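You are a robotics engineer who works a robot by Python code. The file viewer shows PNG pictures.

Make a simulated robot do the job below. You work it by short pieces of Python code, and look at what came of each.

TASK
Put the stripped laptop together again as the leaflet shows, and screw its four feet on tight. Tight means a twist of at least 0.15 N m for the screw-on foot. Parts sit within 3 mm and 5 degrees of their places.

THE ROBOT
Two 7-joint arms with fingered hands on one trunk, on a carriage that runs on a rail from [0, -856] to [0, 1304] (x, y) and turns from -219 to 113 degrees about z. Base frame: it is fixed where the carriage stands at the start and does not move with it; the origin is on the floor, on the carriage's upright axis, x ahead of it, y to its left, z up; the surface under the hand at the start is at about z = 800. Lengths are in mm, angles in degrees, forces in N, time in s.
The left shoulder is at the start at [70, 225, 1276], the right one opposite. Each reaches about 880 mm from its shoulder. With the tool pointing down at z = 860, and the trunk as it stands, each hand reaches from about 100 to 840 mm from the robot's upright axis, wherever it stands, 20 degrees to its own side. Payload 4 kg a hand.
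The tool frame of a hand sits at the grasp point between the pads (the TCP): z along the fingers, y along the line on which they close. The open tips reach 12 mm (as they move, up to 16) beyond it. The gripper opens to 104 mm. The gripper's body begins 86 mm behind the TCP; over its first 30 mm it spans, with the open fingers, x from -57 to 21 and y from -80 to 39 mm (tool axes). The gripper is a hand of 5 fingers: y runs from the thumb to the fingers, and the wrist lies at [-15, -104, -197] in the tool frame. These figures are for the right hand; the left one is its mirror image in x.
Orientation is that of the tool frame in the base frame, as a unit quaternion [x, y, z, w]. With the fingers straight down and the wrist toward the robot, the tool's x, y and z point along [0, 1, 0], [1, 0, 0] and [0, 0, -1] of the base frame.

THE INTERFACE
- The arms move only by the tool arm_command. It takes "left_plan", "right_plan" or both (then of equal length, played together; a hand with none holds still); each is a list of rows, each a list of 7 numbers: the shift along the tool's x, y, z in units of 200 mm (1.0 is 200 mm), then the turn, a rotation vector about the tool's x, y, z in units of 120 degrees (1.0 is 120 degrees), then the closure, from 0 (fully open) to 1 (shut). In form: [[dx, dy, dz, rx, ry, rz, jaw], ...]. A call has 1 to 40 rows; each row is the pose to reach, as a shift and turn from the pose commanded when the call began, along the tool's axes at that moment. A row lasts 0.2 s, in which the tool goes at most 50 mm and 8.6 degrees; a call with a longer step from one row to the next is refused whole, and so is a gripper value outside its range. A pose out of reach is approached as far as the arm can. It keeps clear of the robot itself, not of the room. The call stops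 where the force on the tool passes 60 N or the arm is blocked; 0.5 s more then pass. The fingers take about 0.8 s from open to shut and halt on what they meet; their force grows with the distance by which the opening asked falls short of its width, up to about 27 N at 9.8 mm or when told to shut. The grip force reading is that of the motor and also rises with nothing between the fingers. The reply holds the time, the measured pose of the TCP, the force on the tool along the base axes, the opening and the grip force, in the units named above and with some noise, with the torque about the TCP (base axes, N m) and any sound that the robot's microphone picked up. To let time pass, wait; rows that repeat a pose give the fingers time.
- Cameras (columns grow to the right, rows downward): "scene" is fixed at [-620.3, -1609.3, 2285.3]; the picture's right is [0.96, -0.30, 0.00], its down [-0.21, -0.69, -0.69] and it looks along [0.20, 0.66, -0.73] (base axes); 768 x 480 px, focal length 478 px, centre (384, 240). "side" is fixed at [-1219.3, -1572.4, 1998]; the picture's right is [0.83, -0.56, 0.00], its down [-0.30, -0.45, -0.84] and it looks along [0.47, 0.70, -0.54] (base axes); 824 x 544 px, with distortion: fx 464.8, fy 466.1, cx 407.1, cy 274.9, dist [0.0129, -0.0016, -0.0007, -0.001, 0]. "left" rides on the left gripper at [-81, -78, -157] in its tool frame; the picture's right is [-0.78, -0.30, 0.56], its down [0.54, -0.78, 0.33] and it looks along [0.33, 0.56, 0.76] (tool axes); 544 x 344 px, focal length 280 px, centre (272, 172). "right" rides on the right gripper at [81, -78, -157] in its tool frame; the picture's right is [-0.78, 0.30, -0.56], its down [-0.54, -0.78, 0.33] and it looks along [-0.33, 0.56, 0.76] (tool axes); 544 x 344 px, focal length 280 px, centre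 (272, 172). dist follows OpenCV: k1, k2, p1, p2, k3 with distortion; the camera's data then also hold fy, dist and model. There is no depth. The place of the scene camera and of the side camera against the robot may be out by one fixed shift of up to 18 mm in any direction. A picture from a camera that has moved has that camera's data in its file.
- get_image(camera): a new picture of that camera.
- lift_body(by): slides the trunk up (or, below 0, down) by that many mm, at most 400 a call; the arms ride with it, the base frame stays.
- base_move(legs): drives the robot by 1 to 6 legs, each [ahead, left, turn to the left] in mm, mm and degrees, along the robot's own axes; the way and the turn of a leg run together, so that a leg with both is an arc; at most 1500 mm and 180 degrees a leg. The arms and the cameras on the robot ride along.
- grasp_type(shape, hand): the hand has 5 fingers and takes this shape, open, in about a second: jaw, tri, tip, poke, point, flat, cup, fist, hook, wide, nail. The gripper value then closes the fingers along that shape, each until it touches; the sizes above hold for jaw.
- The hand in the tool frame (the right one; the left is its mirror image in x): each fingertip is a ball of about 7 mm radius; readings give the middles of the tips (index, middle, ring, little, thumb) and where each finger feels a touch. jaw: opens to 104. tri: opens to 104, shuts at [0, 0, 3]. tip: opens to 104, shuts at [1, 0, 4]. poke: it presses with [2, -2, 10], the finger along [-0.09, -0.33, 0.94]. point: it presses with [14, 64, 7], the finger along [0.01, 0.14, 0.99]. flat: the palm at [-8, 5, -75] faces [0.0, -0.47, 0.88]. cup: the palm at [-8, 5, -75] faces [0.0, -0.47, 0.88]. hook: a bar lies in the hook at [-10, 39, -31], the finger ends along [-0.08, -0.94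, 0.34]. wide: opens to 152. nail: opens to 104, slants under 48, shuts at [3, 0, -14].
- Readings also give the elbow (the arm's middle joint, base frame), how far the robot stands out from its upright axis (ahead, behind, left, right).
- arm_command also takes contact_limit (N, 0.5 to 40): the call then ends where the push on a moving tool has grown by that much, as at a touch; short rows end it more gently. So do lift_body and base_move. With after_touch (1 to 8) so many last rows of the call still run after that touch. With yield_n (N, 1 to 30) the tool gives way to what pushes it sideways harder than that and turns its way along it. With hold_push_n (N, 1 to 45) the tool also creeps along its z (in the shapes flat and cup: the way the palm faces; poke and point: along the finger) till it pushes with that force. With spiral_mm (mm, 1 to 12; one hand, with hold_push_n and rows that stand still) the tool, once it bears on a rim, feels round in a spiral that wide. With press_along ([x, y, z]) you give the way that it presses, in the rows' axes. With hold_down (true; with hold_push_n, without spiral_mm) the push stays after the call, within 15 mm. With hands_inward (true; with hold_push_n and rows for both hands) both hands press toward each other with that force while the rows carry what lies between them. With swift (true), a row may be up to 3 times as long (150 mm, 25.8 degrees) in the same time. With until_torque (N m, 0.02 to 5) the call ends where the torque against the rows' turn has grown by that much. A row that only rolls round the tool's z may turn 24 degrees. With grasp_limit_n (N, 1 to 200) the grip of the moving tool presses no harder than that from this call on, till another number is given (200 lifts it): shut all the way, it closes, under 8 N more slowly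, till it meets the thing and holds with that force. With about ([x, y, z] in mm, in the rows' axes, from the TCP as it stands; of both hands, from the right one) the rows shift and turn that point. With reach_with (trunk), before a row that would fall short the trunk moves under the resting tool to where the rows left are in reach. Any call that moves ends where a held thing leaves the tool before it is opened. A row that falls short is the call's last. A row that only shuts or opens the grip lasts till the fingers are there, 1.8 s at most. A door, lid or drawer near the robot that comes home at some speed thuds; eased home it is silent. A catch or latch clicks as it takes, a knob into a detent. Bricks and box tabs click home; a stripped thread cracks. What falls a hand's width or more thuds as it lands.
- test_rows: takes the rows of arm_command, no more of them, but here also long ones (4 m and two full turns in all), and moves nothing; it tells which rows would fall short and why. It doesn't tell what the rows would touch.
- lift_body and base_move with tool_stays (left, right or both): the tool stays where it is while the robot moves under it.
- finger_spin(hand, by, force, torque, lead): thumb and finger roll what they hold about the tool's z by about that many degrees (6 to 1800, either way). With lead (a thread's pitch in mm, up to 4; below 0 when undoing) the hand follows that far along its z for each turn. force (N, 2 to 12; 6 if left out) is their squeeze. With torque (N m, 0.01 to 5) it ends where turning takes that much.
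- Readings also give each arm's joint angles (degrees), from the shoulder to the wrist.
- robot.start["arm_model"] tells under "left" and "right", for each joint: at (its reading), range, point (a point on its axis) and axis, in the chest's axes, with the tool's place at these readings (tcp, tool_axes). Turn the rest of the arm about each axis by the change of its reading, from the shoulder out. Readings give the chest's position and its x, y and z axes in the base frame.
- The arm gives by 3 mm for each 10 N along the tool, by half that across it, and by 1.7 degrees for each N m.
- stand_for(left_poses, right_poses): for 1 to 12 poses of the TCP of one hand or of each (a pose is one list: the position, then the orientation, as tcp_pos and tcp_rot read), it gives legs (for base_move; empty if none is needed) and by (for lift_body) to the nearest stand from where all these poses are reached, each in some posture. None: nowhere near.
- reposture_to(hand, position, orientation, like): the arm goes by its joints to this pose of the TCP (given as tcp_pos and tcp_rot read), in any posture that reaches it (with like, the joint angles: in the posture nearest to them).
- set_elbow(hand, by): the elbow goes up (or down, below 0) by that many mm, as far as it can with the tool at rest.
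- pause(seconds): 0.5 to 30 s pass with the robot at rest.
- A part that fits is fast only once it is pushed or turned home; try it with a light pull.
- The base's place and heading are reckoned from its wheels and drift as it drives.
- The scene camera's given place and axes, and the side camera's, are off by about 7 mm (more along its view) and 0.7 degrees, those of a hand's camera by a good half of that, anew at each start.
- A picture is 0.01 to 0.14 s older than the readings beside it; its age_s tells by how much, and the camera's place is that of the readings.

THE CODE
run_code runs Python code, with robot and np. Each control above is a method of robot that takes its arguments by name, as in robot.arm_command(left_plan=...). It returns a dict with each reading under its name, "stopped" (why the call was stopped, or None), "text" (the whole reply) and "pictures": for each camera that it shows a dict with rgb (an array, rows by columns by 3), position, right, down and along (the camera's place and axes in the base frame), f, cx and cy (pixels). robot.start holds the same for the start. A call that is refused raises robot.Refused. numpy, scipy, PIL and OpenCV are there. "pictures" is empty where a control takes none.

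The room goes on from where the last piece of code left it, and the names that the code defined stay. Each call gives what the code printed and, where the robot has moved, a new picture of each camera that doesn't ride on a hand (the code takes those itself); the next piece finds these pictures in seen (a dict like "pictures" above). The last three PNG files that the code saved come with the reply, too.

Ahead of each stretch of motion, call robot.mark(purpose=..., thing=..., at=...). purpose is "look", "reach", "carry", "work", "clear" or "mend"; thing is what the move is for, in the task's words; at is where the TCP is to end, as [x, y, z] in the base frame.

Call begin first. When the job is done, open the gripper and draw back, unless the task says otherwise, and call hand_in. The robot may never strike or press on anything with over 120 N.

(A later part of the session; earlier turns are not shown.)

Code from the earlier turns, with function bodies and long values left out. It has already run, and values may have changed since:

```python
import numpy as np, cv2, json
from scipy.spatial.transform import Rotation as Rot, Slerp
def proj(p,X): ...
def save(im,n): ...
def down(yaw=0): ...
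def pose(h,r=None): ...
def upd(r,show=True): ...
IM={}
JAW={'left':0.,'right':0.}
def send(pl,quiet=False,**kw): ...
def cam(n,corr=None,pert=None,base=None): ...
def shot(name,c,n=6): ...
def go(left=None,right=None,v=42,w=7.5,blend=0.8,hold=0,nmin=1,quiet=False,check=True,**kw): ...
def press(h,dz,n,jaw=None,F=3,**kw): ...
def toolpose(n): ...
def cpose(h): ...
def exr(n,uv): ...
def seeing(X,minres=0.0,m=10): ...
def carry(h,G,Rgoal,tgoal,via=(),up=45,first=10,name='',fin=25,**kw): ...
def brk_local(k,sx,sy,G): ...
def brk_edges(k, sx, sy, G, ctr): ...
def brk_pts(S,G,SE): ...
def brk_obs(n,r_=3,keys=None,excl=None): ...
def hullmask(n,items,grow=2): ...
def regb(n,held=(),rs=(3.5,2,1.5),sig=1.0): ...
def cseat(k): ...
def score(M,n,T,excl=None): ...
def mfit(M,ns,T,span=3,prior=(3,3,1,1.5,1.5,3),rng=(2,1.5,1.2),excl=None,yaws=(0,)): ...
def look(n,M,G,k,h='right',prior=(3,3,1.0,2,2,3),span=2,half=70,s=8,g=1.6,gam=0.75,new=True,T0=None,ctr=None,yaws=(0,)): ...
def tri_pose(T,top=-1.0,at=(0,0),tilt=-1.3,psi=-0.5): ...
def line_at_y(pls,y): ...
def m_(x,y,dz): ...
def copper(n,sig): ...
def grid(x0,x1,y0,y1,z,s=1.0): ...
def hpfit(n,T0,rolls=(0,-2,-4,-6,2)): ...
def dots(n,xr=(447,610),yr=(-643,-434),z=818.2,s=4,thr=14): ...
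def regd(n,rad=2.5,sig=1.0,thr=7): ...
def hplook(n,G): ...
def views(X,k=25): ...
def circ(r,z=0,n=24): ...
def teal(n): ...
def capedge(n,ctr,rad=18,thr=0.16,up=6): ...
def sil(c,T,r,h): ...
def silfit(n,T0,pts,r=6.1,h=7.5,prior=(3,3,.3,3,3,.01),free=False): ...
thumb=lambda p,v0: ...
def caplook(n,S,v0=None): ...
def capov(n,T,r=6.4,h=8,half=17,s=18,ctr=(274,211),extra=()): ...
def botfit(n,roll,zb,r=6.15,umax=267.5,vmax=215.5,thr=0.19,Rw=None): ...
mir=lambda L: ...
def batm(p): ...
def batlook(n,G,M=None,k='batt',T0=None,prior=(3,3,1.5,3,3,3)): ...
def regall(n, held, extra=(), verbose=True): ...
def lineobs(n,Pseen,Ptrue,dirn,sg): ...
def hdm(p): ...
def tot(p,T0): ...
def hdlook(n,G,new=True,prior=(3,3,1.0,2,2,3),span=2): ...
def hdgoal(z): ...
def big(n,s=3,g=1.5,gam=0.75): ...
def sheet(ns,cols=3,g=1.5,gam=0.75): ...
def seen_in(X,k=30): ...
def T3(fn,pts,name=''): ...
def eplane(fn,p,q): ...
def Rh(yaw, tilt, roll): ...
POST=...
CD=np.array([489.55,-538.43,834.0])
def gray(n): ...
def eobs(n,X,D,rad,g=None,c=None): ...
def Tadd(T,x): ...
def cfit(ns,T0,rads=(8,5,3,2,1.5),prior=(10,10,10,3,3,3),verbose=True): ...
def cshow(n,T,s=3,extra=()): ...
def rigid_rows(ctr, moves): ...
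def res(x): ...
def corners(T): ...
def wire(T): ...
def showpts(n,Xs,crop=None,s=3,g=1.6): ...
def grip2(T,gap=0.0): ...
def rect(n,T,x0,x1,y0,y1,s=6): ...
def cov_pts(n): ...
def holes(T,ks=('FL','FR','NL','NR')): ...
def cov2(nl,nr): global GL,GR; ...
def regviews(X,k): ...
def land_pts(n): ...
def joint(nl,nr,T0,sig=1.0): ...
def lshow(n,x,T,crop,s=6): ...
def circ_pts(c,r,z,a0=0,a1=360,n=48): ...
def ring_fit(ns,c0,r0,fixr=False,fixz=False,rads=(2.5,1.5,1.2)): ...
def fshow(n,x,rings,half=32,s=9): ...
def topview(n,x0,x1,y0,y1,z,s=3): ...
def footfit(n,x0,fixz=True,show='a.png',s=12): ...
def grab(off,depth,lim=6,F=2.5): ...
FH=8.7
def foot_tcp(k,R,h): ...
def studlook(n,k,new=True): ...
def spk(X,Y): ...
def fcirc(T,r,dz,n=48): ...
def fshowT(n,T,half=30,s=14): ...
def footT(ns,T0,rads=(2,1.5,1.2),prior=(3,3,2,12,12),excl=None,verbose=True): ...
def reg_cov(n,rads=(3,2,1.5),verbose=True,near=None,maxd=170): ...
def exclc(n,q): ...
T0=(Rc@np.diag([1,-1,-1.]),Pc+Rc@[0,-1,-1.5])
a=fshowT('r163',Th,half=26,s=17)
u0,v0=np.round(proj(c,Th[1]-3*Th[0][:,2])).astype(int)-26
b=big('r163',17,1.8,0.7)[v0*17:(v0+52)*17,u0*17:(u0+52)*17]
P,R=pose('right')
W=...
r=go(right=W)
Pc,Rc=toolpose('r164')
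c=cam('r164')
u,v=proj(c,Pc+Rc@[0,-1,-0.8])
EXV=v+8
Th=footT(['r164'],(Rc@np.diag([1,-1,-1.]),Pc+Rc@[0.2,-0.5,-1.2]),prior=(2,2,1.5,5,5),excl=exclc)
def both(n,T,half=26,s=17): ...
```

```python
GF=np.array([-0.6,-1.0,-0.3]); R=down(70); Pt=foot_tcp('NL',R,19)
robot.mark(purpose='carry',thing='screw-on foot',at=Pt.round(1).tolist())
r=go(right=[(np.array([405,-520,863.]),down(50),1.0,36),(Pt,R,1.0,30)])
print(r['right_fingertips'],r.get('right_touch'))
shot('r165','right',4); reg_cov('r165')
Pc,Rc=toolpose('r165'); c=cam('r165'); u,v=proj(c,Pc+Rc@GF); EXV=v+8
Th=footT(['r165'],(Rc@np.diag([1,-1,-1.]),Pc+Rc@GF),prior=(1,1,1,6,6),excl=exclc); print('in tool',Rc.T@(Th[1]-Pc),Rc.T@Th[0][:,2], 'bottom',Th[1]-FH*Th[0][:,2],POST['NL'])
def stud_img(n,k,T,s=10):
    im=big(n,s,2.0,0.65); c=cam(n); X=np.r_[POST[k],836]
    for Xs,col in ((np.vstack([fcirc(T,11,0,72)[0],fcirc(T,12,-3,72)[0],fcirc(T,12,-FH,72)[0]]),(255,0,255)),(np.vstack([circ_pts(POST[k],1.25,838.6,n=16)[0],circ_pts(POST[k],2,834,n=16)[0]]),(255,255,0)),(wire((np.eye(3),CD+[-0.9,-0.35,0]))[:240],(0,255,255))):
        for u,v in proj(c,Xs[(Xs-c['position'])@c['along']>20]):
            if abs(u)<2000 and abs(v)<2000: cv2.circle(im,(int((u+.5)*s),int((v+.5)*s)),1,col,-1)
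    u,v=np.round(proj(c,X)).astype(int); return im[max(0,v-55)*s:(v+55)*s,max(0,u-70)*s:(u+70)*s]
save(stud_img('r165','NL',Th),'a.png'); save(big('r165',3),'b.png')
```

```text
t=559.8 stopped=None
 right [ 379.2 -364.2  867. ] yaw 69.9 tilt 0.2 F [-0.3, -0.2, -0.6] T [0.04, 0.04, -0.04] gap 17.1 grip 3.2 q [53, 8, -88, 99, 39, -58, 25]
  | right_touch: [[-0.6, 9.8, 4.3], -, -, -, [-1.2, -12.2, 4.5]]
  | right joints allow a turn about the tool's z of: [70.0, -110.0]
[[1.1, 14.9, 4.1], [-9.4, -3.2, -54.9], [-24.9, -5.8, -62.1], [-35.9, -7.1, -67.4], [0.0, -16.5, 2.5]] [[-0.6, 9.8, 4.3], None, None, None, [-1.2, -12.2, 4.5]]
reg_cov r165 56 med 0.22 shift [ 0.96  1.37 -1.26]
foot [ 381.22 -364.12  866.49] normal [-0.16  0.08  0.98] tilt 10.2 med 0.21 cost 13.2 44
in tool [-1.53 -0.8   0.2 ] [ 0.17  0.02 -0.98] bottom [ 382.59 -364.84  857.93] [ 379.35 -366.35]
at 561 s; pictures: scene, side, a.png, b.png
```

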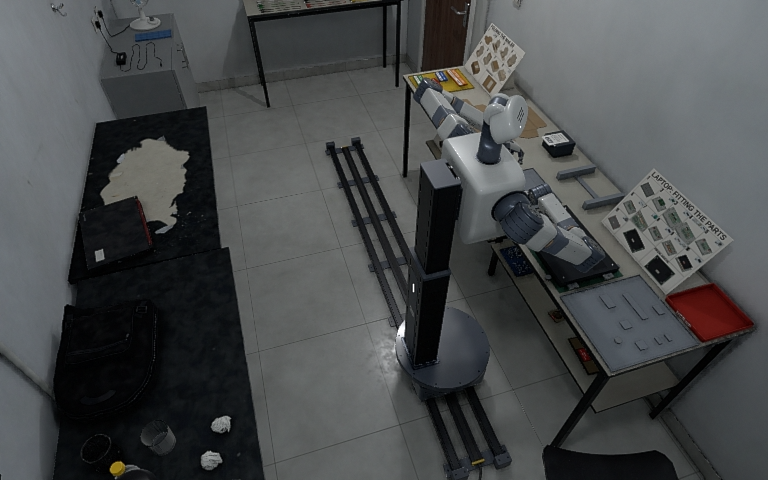

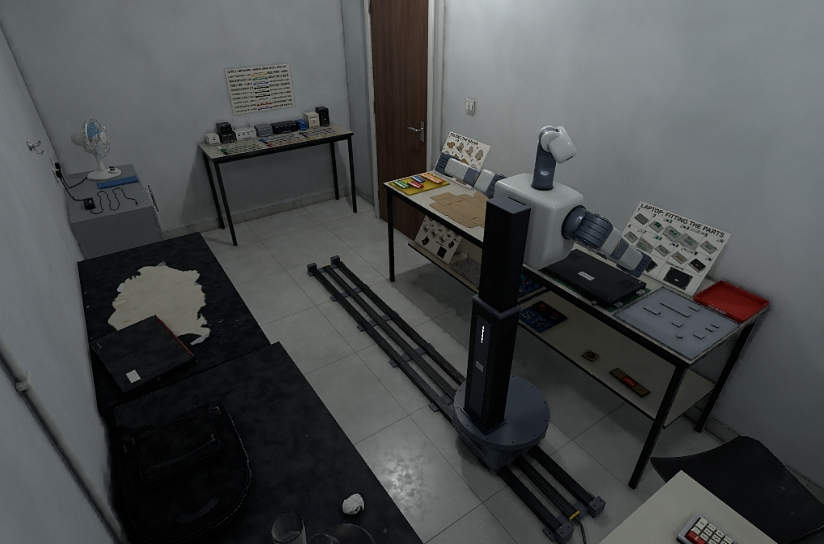

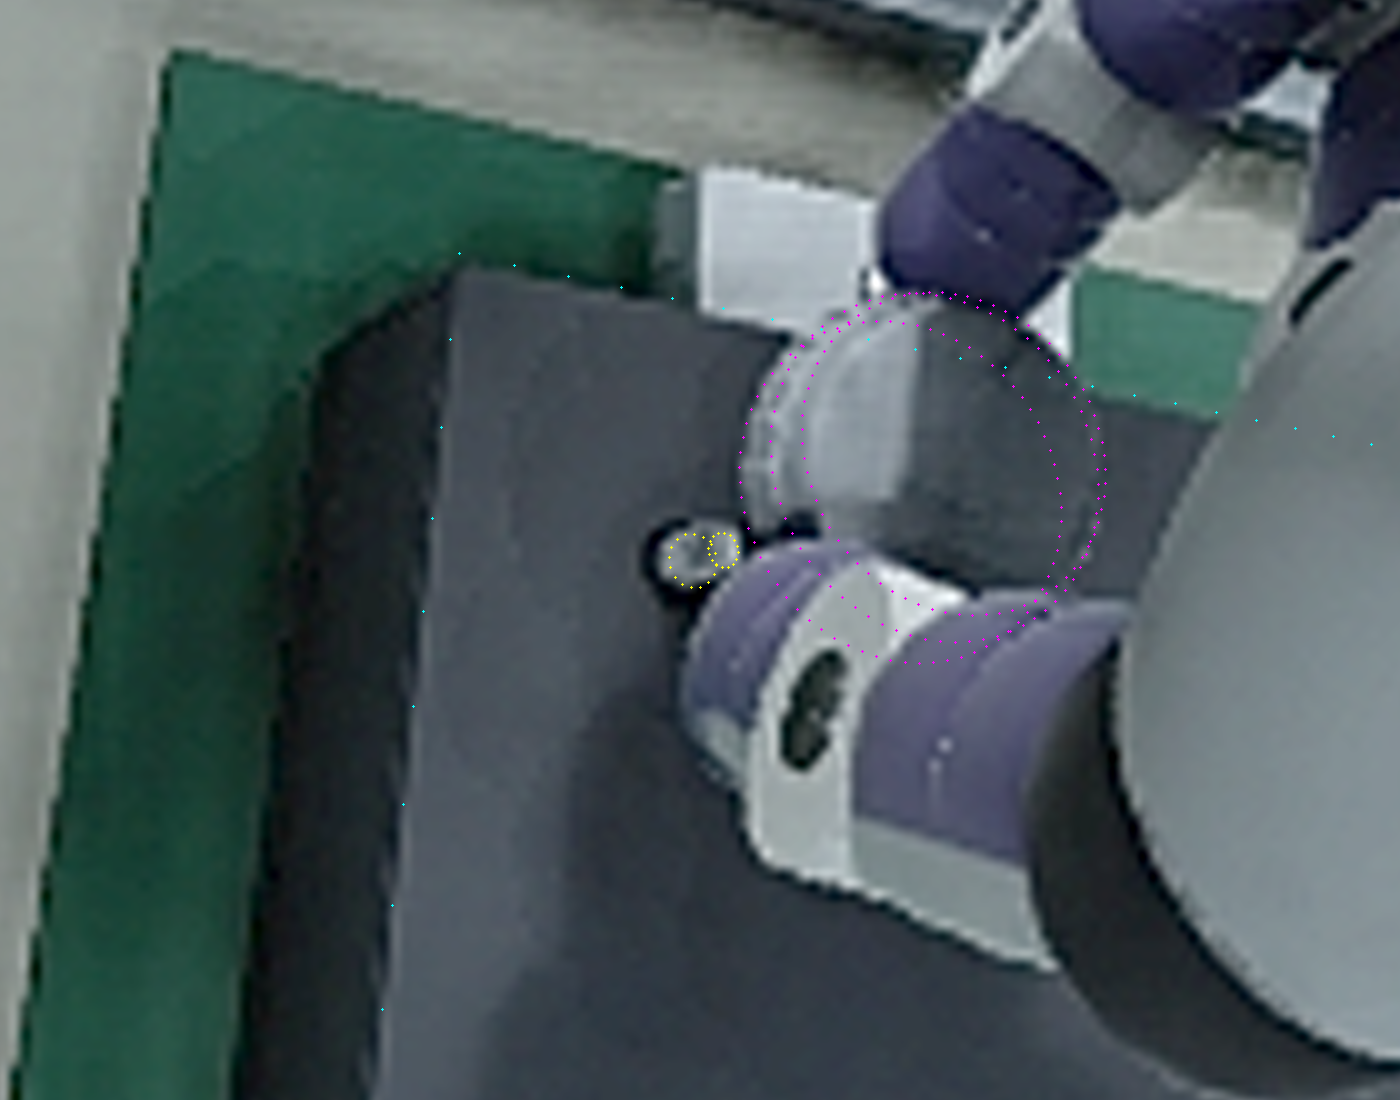

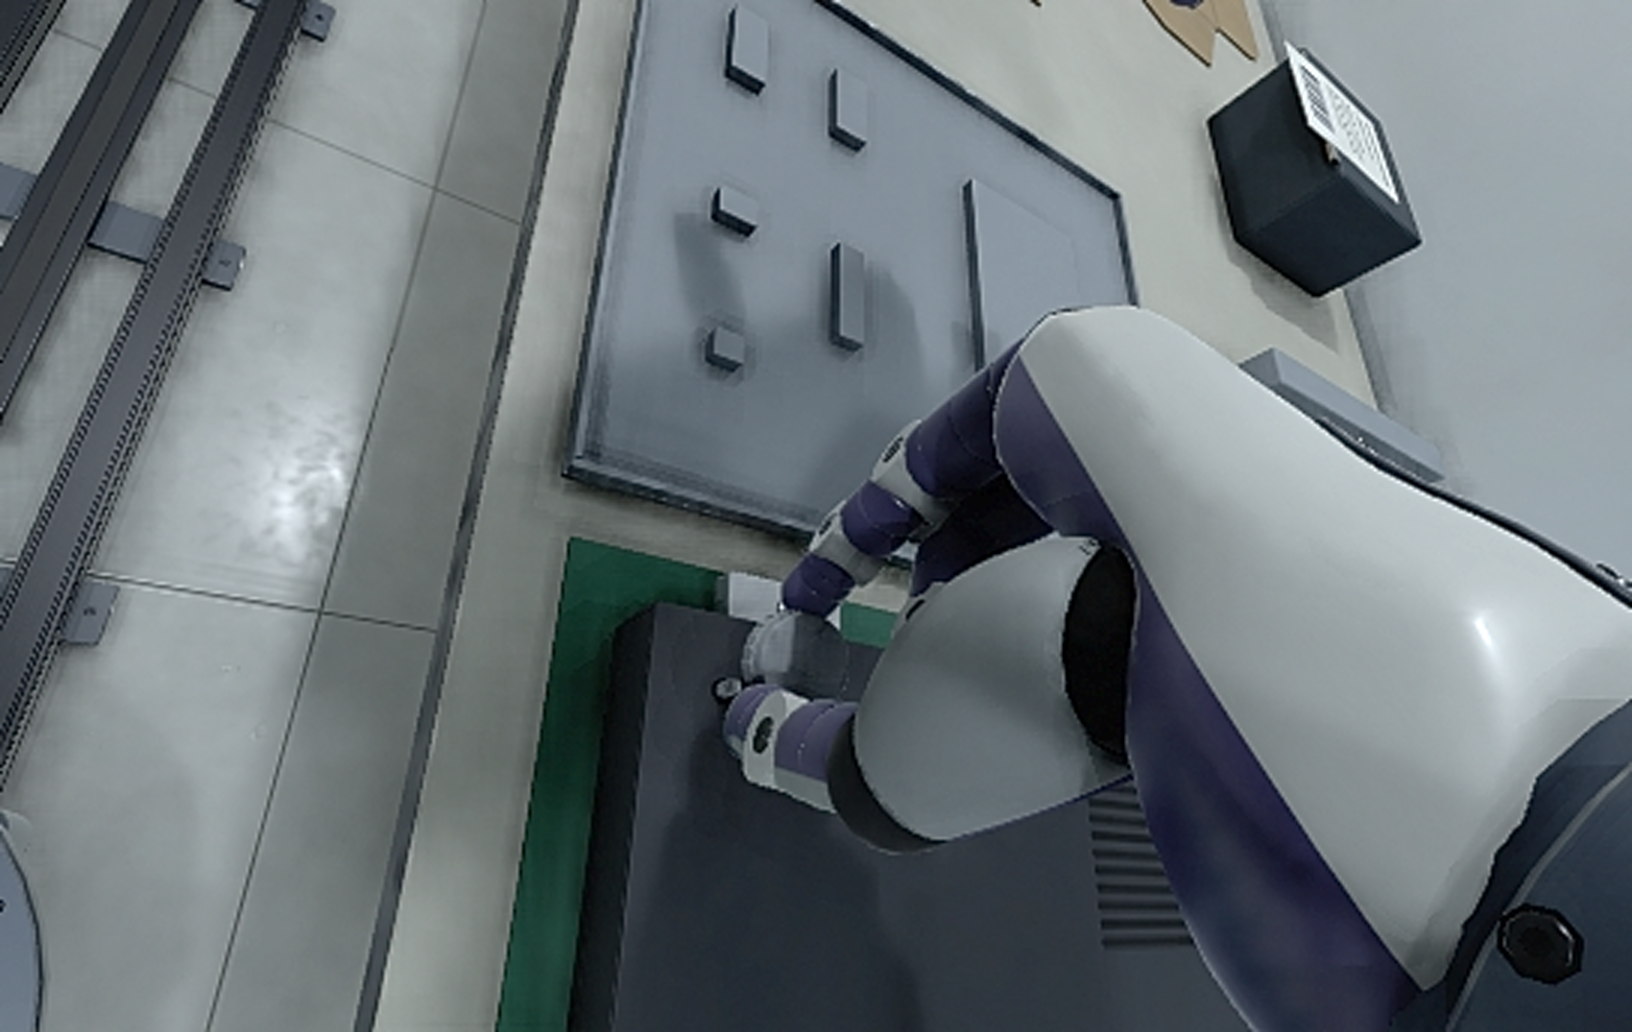

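```python
R=down(70); Pt=np.array([405,-388,846.5])
robot.mark(purpose='mend',thing='screw-on foot',at=Pt.tolist())
r=go(right=[(np.array([400,-384,858.]),R,1.0,20),(Pt+[0,0,4],R,1.0,12)])
r=send({'right_plan':[[0,0,z/200,0,0,0,1.0] for z in (1.5,3,4,5,6,7)]},contact_limit=1.5); print(r.get('right_touch'))
if r['stopped']:
    r=send({'right_plan':[[0,0,-0.3/200,0,0,0,0.68]]}); 
shot('r166','right',4); reg_cov('r166'); Pc,Rc=toolpose('r166'); print(Pc)
c=cam('r166'); u,v=proj(c,Pc+Rc@[0,-1,3.5]); EXV=v+9
Th=footT(['r166'],(np.eye(3),np.r_[(Pc+Rc@GF)[:2],834+FH]),rads=(3,2,1.5,1.2),prior=(3,3,0.1,0.5,0.5),excl=exclc); print('in tool',Rc.T@(Th[1]-Pc))
save(both('r166',Th),'a.png')
```

```text
t=562.5 stopped=None
 right [ 404.5 -387.3  850.6] yaw 70.3 tilt 0.2 F [0.1, -0.4, -0.8] T [-0.01, 0.0, -0.01] gap 17.1 grip 2.5 q [54, 11, -88, 97, 42, -53, 19]
  | right_touch: [[-0.1, 9.9, 3.7], -, -, -, [-0.3, -12.2, 3.4]]
  | right joints allow a turn about the tool's z of: [80.0, -110.0]
t=564.6 stopped=stopped in row 6 (right hand): the force on the tool changed by as much as was asked; the commanded pose now lies on the row's line, as far along as the tool got
 right [ 404.9 -388.2  846.5] yaw 70.3 tilt 0.2 F [-0.5, 0.8, 0.3] T [0.05, -0.01, 0.0] gap 16.8 grip 2.5 q [53, 11, -88, 96, 42, -53, 19]
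  | right_touch: [[0.6, 10.2, 3.9], -, -, -, [-1.0, -11.8, 4.1]]
  | right joints allow a turn about the tool's z of: [80.0, -110.0]
  | stopped in row 6 (right hand): the force on the tool changed by as much as was asked; the commanded pose now lies on the row's line, as far along as the tool got
[[0.6, 10.2, 3.9], None, None, None, [-1.0, -11.8, 4.1]]
t=566.2 stopped=None
 right [ 405.  -388.3  846.5] yaw 70.3 tilt 0.2 F [-0.5, 0.2, 0.6] T [0.01, 0.04, -0.02] gap 32.2 grip 0.0 q [53, 11, -88, 96, 42, -52, 19]
  | right joints allow a turn about the tool's z of: [80.0, -110.0]
reg_cov r166 81 med 0.28 shift [-0.34  1.78 -2.45]
[ 405.96 -386.3   844.41]
foot [ 407.9  -387.66  842.7 ] normal [-0.01  0.    1.  ] tilt 0.5 med 0.15 cost 11.9 56
in tool [-2.28 -0.63  1.73]
at 567 s; pictures: scene, side, a.png
```

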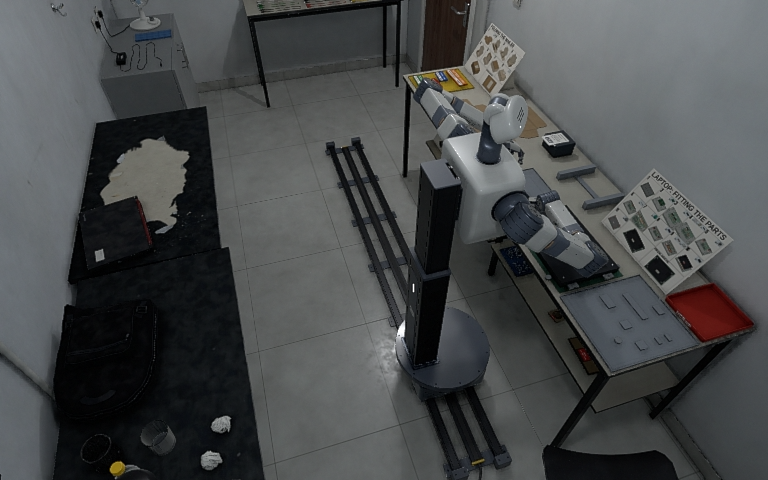

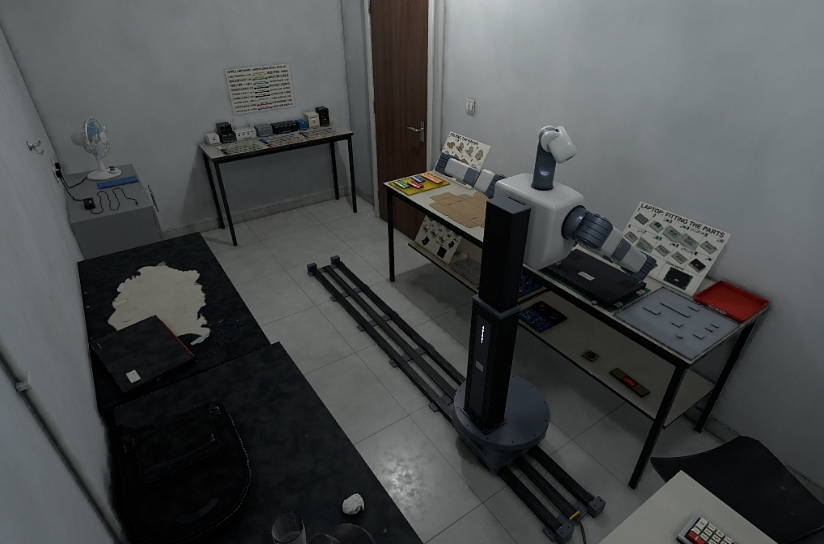

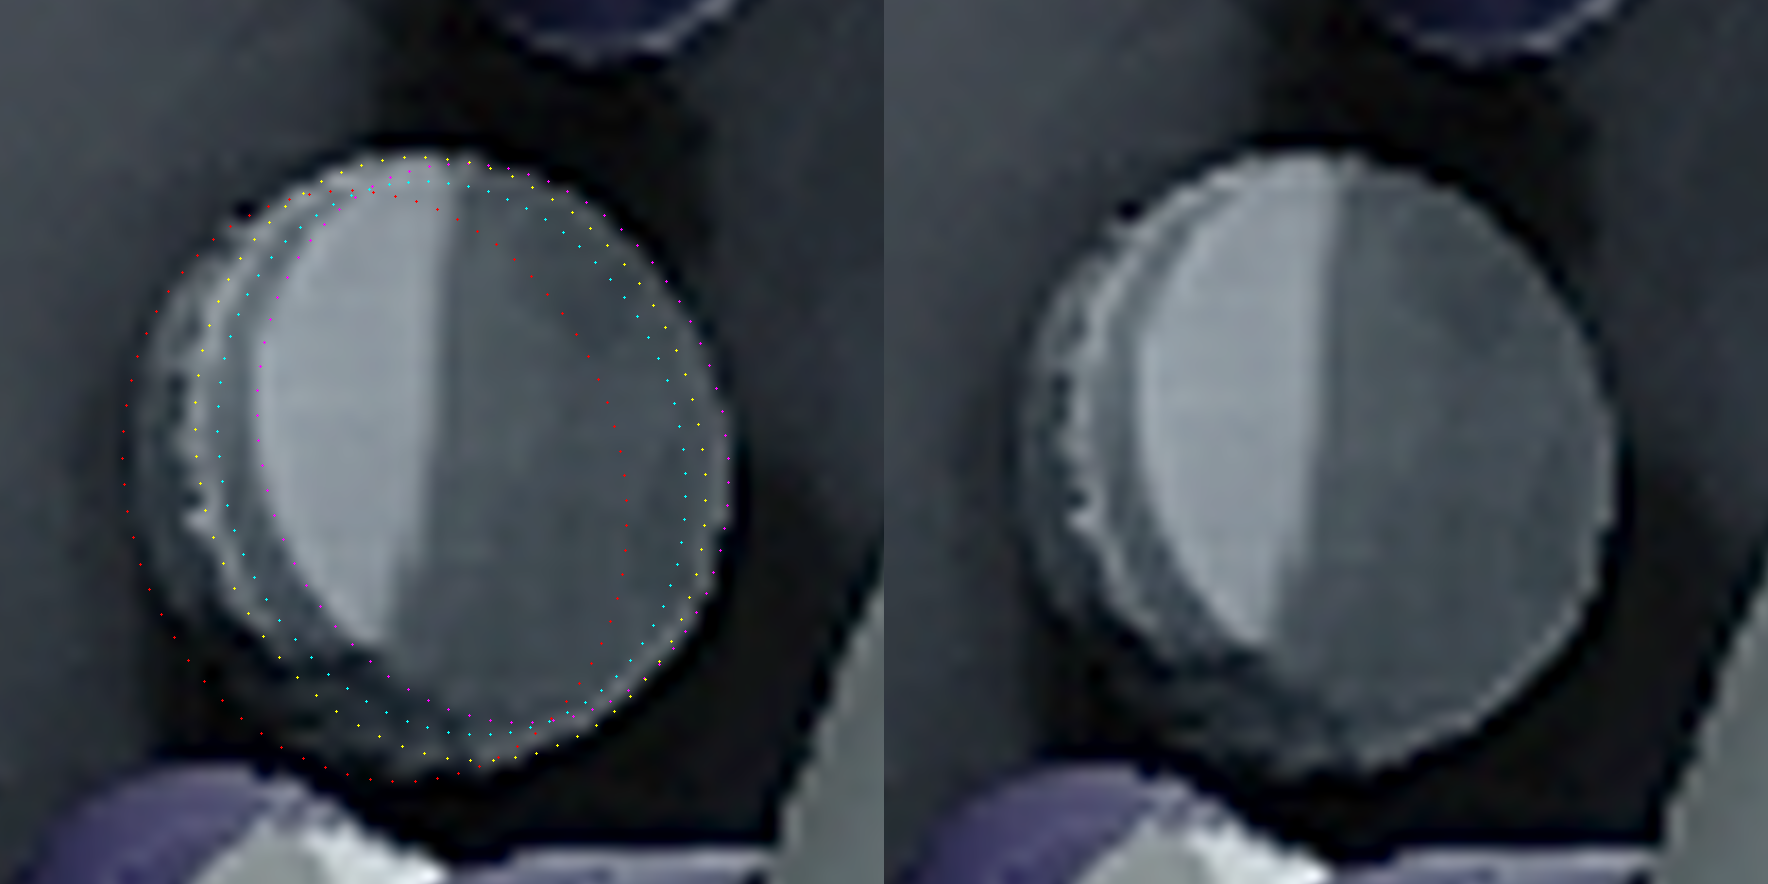

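```python
FC=Th[1].copy()
P,R=pose('right'); robot.mark(purpose='reach',thing='screw-on foot',at=(P+R@[-4.7,0.4,19]).round(1).tolist())
r=send({'right_plan':[[-2/200,0,-7/200,0,0,0,0.62],[-4.7/200,0.4/200,-10/200,0,0,0,0.5]]},quiet=True)
r=robot.grasp_type(shape='nail',hand='right'); upd(r,False); JAW['right']=0
r=send({'right_plan':[[0,0,0,0,0,0,0.35],[0,0,0,0,0,0,0.65],[0,0,1/200,0,0,0,0.65],[0,0,8/200,0,0,0,0.65],[0,0,17/200,0,0,0,0.65]]}); print(r['right_fingertips'])
shot('r167','right',4); reg_cov('r167'); Pc,Rc=toolpose('r167'); print(Pc)
EXV=1000
Th=footT(['r167'],(np.eye(3),FC),rads=(3,2,1.5,1.2),prior=(3,3,0.1,0.5,0.5),excl=exclc); print('in tool',Rc.T@(Th[1]-Pc))
save(fshowT('r167',Th,half=55,s=10),'a.png')
```

```text
t=572.2 stopped=None
 right [ 409.1 -389.5  838.2] yaw 70.3 tilt 0.2 F [0.8, -0.6, -0.5] T [0.02, 0.03, -0.01] gap 36.8 grip 0.0 q [53, 11, -88, 95, 42, -52, 18]
  | right joints allow a turn about the tool's z of: [80.0, -110.0]
[[2.4, 25.2, -14.5], [-8.7, -4.2, -47.1], [-25.2, -7.4, -55.2], [-37.0, -7.8, -61.6], [1.2, -26.4, -14.6]]
reg_cov r167 76 med 0.28 shift [ 0.39  1.56 -2.12]
[ 410.56 -387.18  837.07]
foot [ 407.66 -387.28  842.65] normal [-0.    0.01  1.  ] tilt 0.3 med 0.23 cost 25.7 88
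in tool [ 2.68 -1.07 -5.58]
at 573 s; pictures: scene, side, a.png
```

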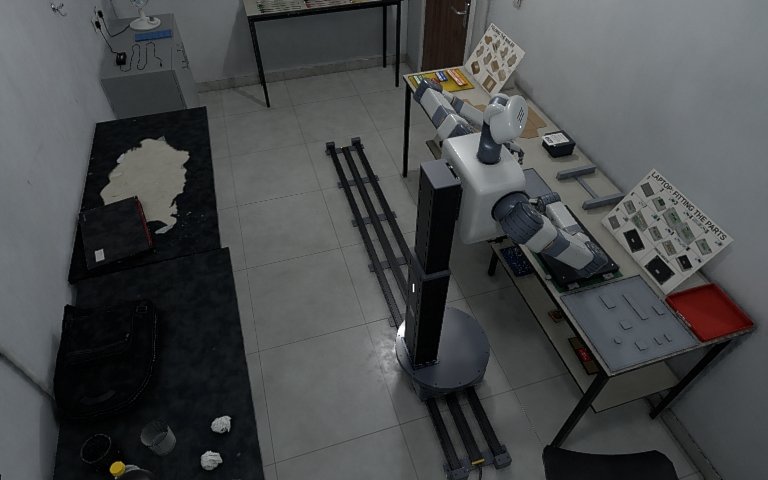

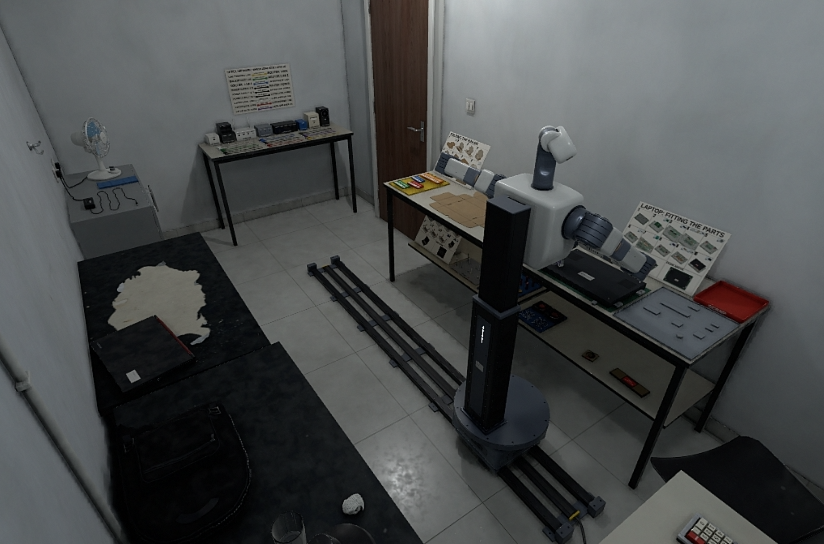

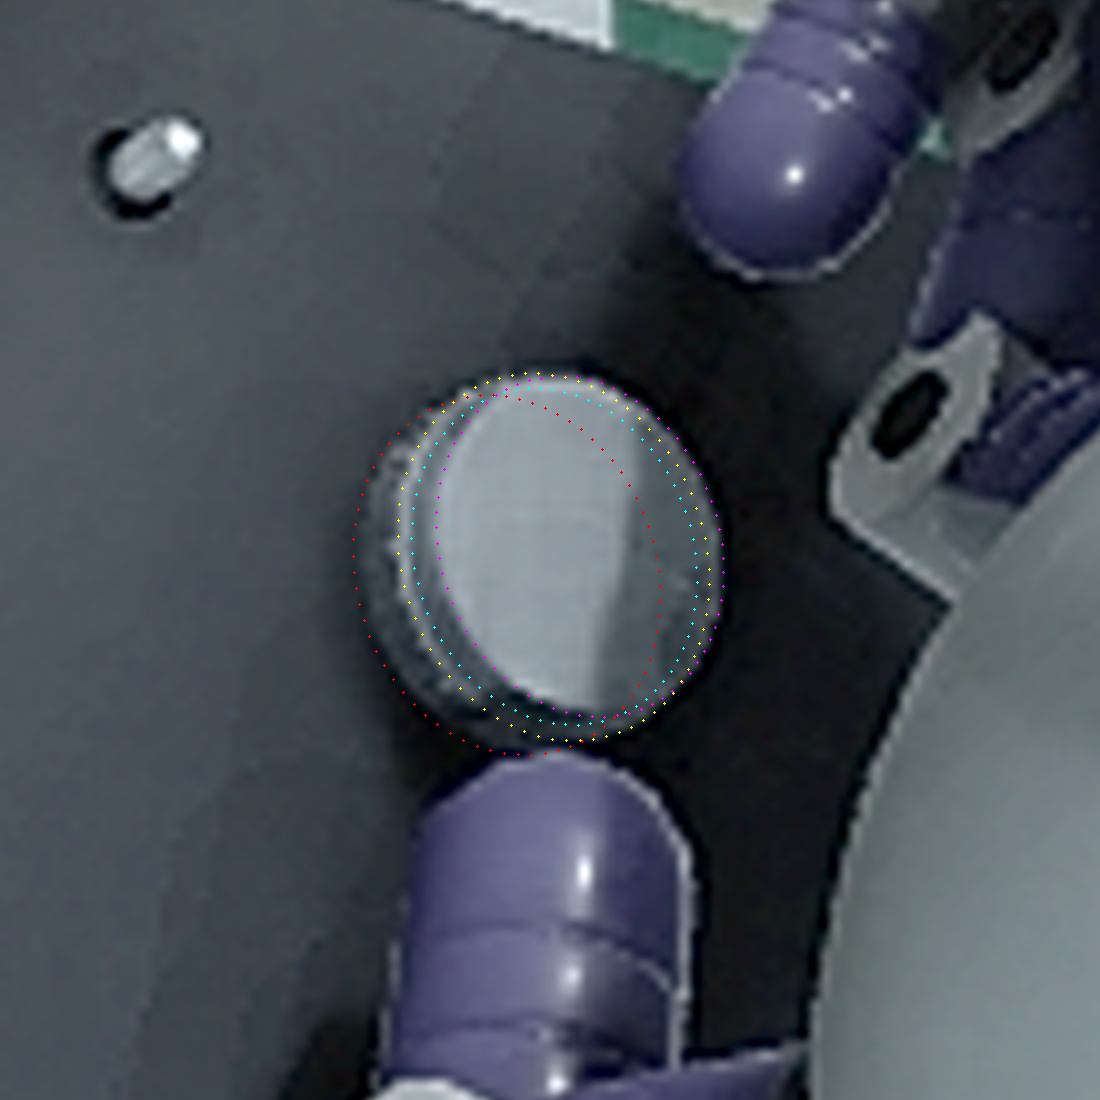

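```python
j=JAW['right']
r=send({'right_plan':[[0.6/200*min(1,z/6),-0.3/200*min(1,z/6),z/200,0,0,0,j] for z in (3,6,8,9,10,11,12,13)]},contact_limit=2); print(r.get('right_touch'))
Pdown=pose('right')[0].copy()
if r['stopped']:
    r=press('right',0,2,jaw=1.0,F=2.0,grasp_limit_n=7); print(r['right_fingertips']); Pshut=cpose('right')[0].copy(); print(Pshut)
shot('r168','right',3); reg_cov('r168'); Pc,Rc=toolpose('r168'); print(Pc)
c=cam('r168'); u,v=proj(c,FC); EXV=v+10
Th=footT(['r168'],(np.eye(3),Th[1]),rads=(3,2,1.5,1.2),prior=(2,2,0.3,4,4),excl=exclc); print('in tool',Rc.T@(Th[1]-Pc),Rc.T@Th[0][:,2])
save(both('r168',Th,half=30,s=15),'a.png')
```

```text
t=577.1 stopped=None
 right [ 407.8 -388.7  826.6] yaw 70.3 tilt 0.2 F [1.0, 0.0, 2.0] T [0.02, 0.01, 0.01] gap 37.0 grip 0.1 q [52, 11, -89, 93, 41, -50, 17]
  | right_touch: [[4.8, 20.7, -6.7], -, -, -, -]
  | right joints allow a turn about the tool's z of: [80.0, -100.0]
[[4.8, 20.7, -6.7], None, None, None, None]
reg_cov r168 74 med 0.32 shift [ 0.67  1.61 -2.67]
[ 409.68 -387.    824.73]
foot [ 408.11 -387.29  842.48] normal [-0.06  0.05  1.  ] tilt 4.6 med 0.26 cost 20.8 58
in tool [  1.3   -0.79 -17.76] [ 0.07  0.03 -1.  ]
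at 578 s; pictures: scene, side, a.png
```

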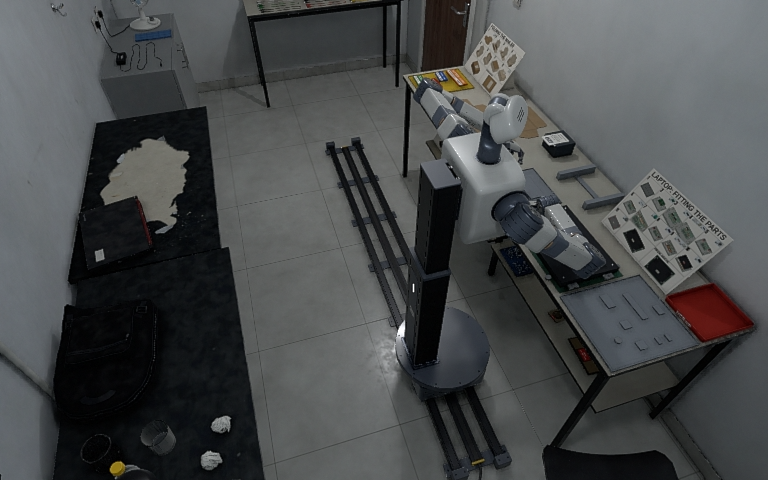

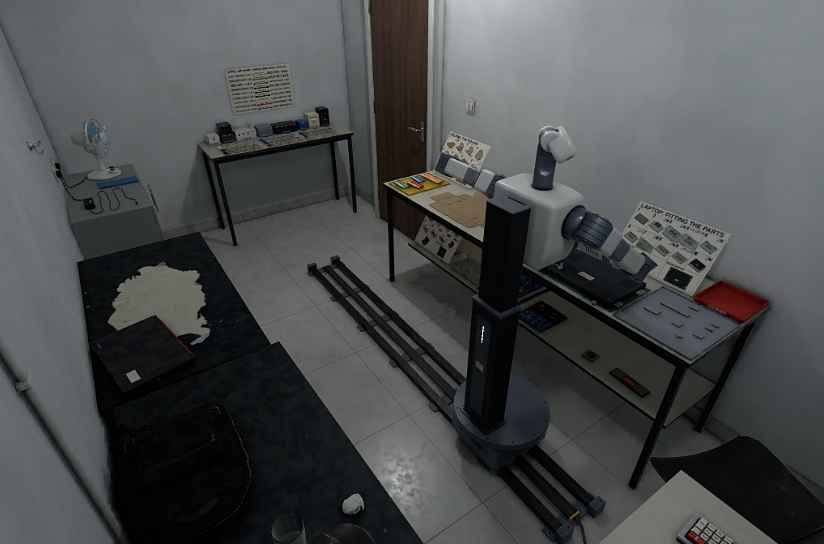

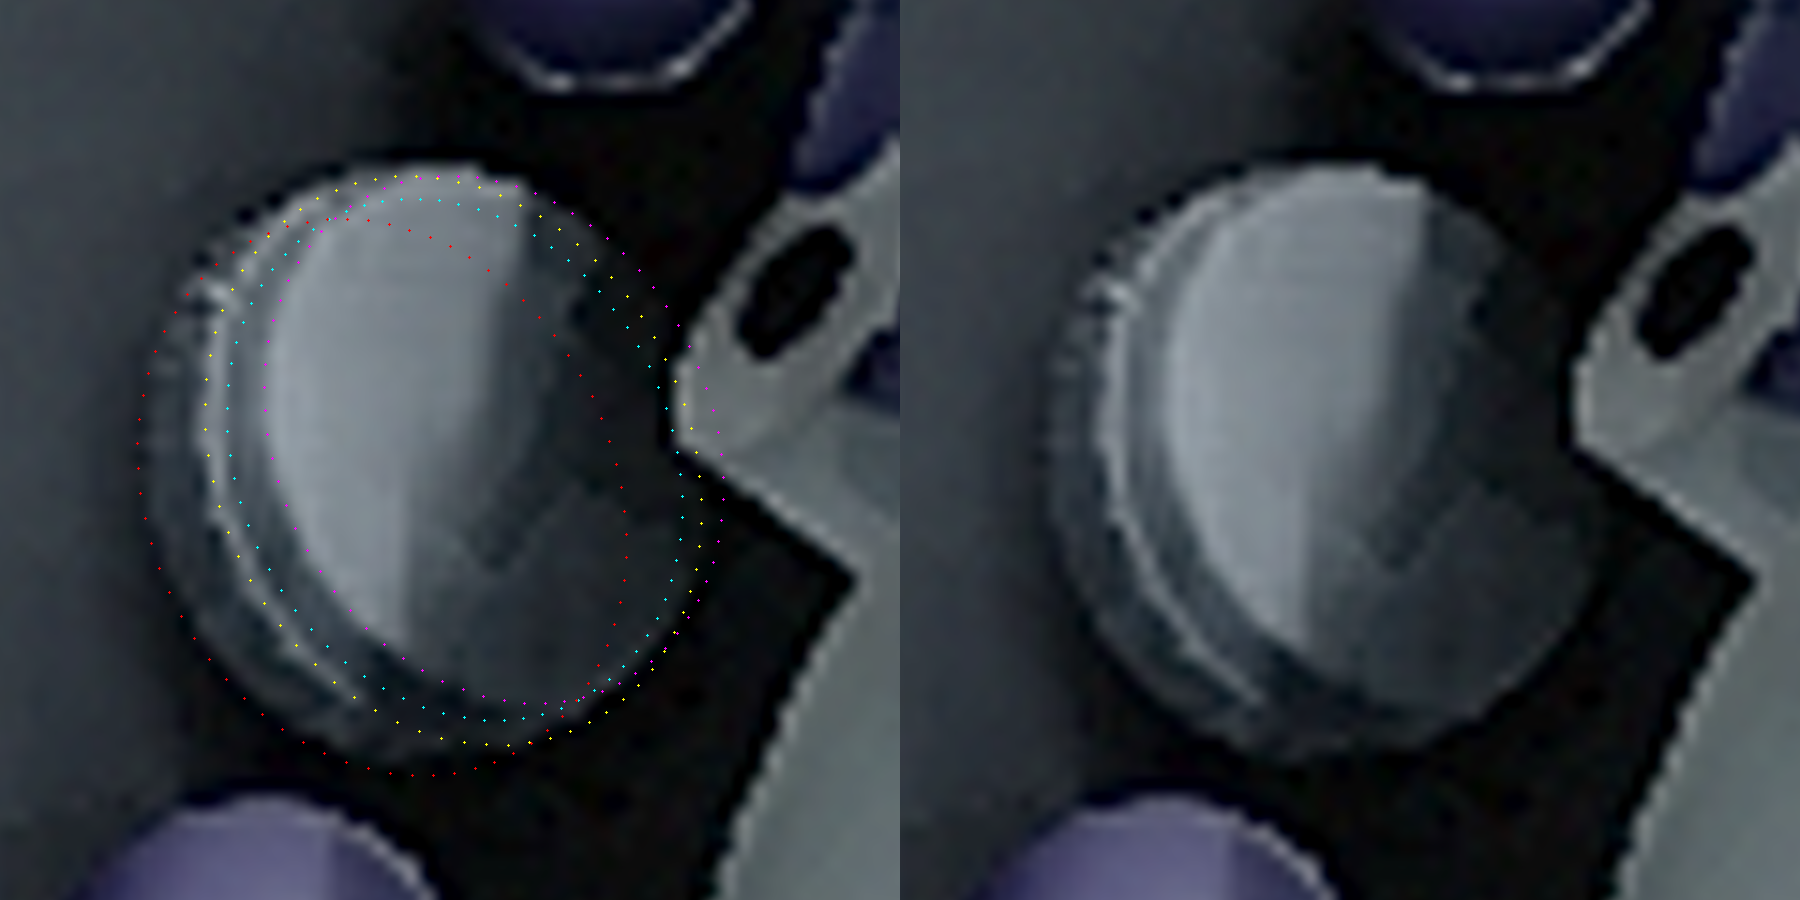

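```python
r=press('right',0,2,jaw=1.0,F=2.0,grasp_limit_n=7); print(r['right_fingertips']); Pshut=pose('right')[0].copy()
shot('r169','right',3)
if 15<r['right_finger_gap']<28:
    P,R=pose('right'); robot.mark(purpose='carry',thing='screw-on foot',at=[380,-368,836])
    r=send({'right_plan':[[0,0,-5/200,0,0,0,1],[0,0,-11/200,0,0,0,1]]}); print(r['right_fingertips'])
    shot('r170','right',3)
def crop(n,u0,v0,w,h,s=10): return big(n,s,2.0,0.65)[v0*s:(v0+h)*s,u0*s:(u0+w)*s]
c=cam('r169'); Pc,Rc=toolpose('r169'); u,v=np.round(proj(c,Pc+Rc@[2,-1,-13])).astype(int); UV0=(u,v); print(UV0)
save(np.hstack([crop(n,u-35,v-40,70,80,12) for n in ('r169','r170') if n in IM]),'a.png')
```

```text
t=581.8 stopped=None
 right [ 407.6 -389.1  826.6] yaw 70.3 tilt 0.2 F [-0.6, -0.6, 1.8] T [0.03, 0.02, -0.01] gap 18.3 grip 3.7 q [52, 11, -89, 93, 41, -50, 17]
  | left_mean force: [-0.07, 0.44, 0.25]
  | right_mean force: [-0.25, 0.0, 1.72]
  | right_touch: [[0.7, 10.9, -10.5], -, -, -, [1.3, -12.6, -11.6]]
  | right joints allow a turn about the tool's z of: [80.0, -100.0]
[[3.3, 15.6, -14.1], [-9.1, -4.0, -54.9], [-25.2, -5.9, -60.7], [-36.0, -8.5, -66.8], [3.1, -18.2, -15.1]]
t=583.3 stopped=None
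 right [ 408.8 -389.4  835.9] yaw 70.3 tilt 0.2 F [-0.9, 0.1, 0.2] T [0.01, 0.05, 0.02] gap 18.7 grip 3.2 q [52, 11, -88, 94, 42, -51, 18]
  | right_touch: [[1.0, 10.8, -12.4], -, -, -, [1.0, -12.6, -11.6]]
  | right joints allow a turn about the tool's z of: [80.0, -110.0]
[[3.3, 15.6, -14.1], [-9.1, -4.0, -54.9], [-25.2, -5.9, -60.7], [-36.2, -6.8, -67.1], [3.1, -18.2, -15.1]]
(np.int64(275), np.int64(212))
at 584 s; pictures: scene, side, a.png
```

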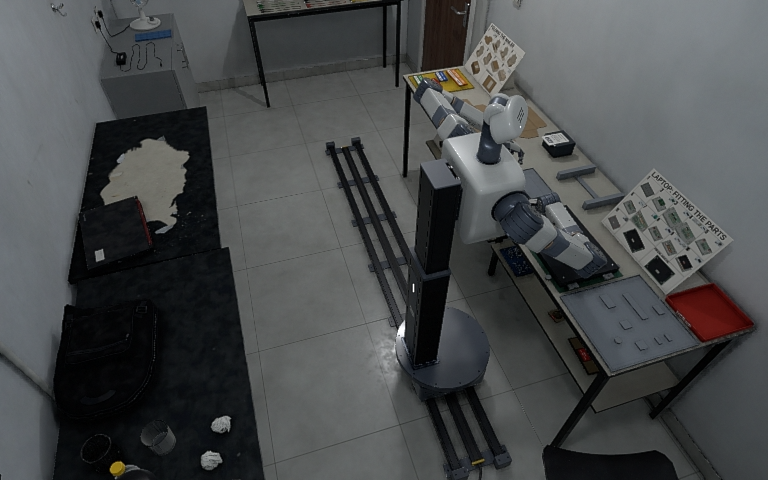

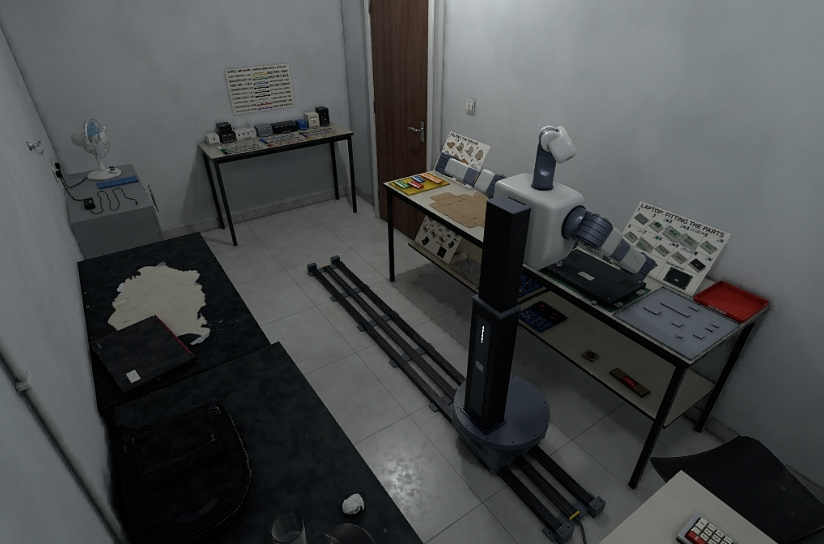

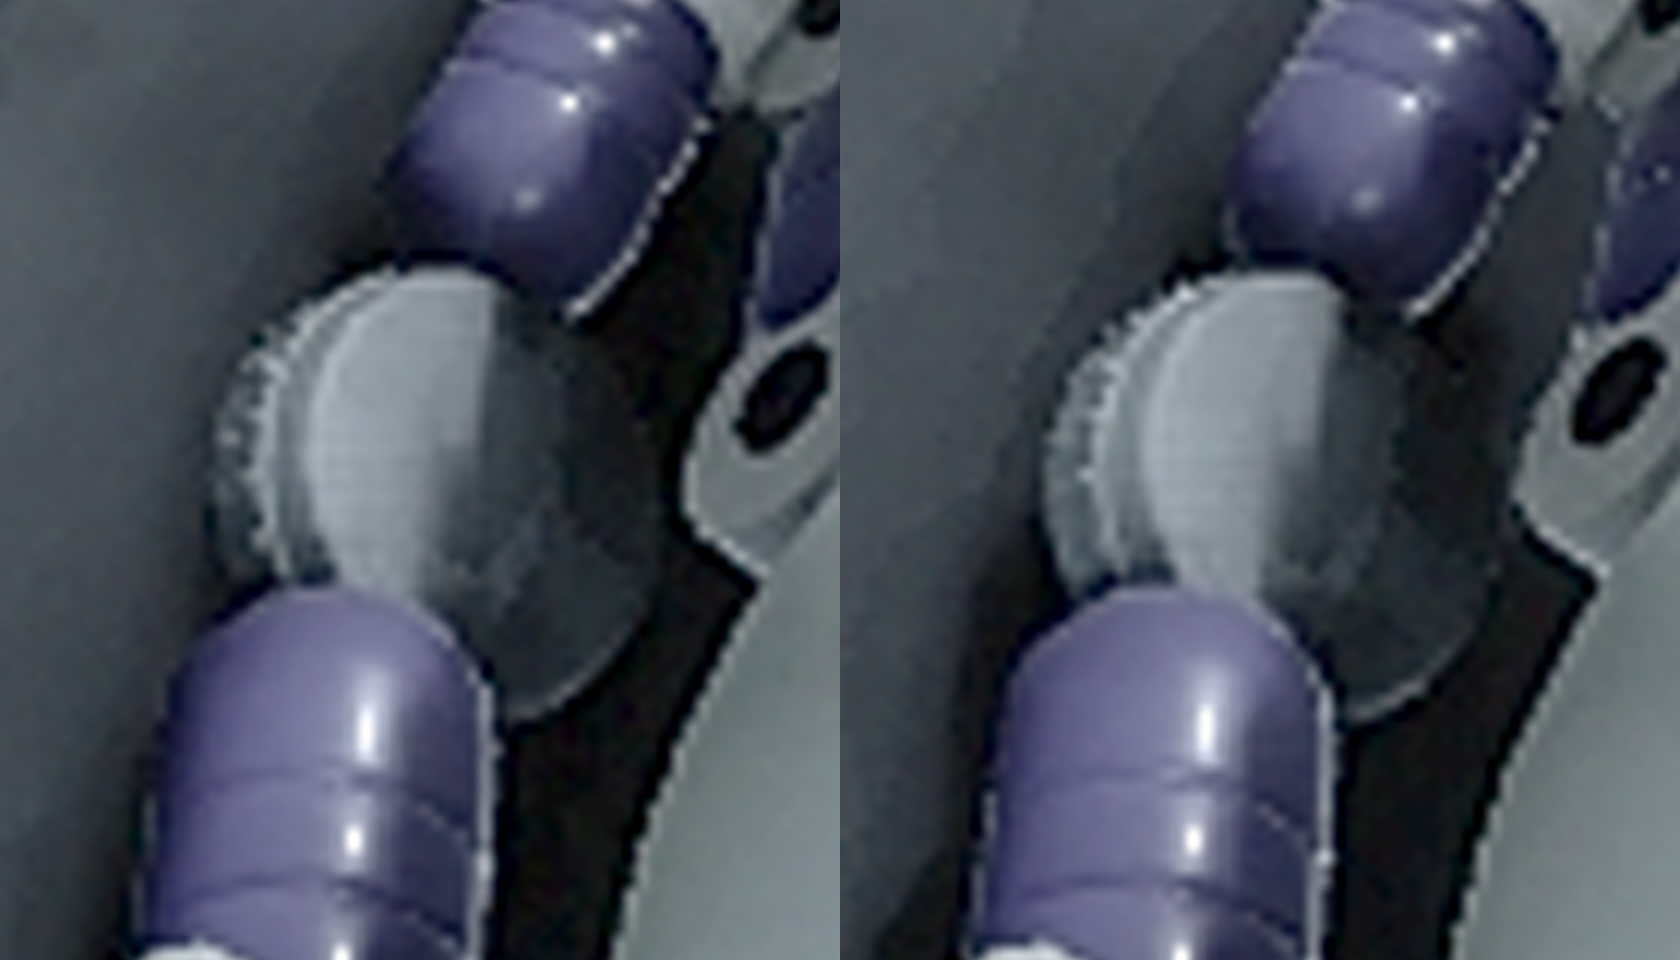

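```python
def stud_fit(n,k,show=True):
    # fit stud xy from its silhouette sides and the dark hole ring
    c=cam(n); X=np.r_[POST[k],836]; u,v=np.round(proj(c,X)).astype(int); s=24
    im=big(n,s,1.5,0.7)[(v-12)*s:(v+12)*s,(u-12)*s:(u+12)*s].copy()
    for Xs,col in ((circ_pts(POST[k],1.25,838.6,n=20)[0],(255,0,0)),(circ_pts(POST[k],2,837.8,n=24)[0],(255,0,255)),(circ_pts(POST[k],2,834,n=24)[0],(255,255,0))):
        for a,b in proj(c,Xs): cv2.circle(im,(int((a-u+12+.5)*s),int((b-v+12+.5)*s)),1,col,-1)
    return im
for n in ('r169','r170'): reg_cov(n)
c=cam('r169'); u,v=proj(c,FC); EXV=v+8
Pc,Rc=toolpose('r169')
def exclc2(n,q): return (q[:,1]>EXV)&(q[:,0]<u+8)
Th=footT(['r169'],(np.eye(3),FC),rads=(2,1.5,1.2),prior=(2,2,0.05,0.3,0.3),excl=exclc2); print('in tool',Rc.T@(Th[1]-Pc),Pc)
save(both('r169',Th,half=28,s=16),'a.png')
save(np.hstack([stud_fit(n,'NL') for n in ('r167','r169','r170')]),'b.png')
```

```text
reg_cov r169 73 med 0.27 shift [ 0.62  1.69 -2.57]
reg_cov r170 77 med 0.27 shift [ 0.96  1.61 -2.19]
foot [ 407.45 -388.63  842.69] normal [-0.  0.  1.] tilt 0.2 med 0.21 cost 19.2 55
in tool [  1.4   -2.   -18.06] [ 409.52 -387.26  824.64]
at 584 s; pictures: a.png, b.png
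```

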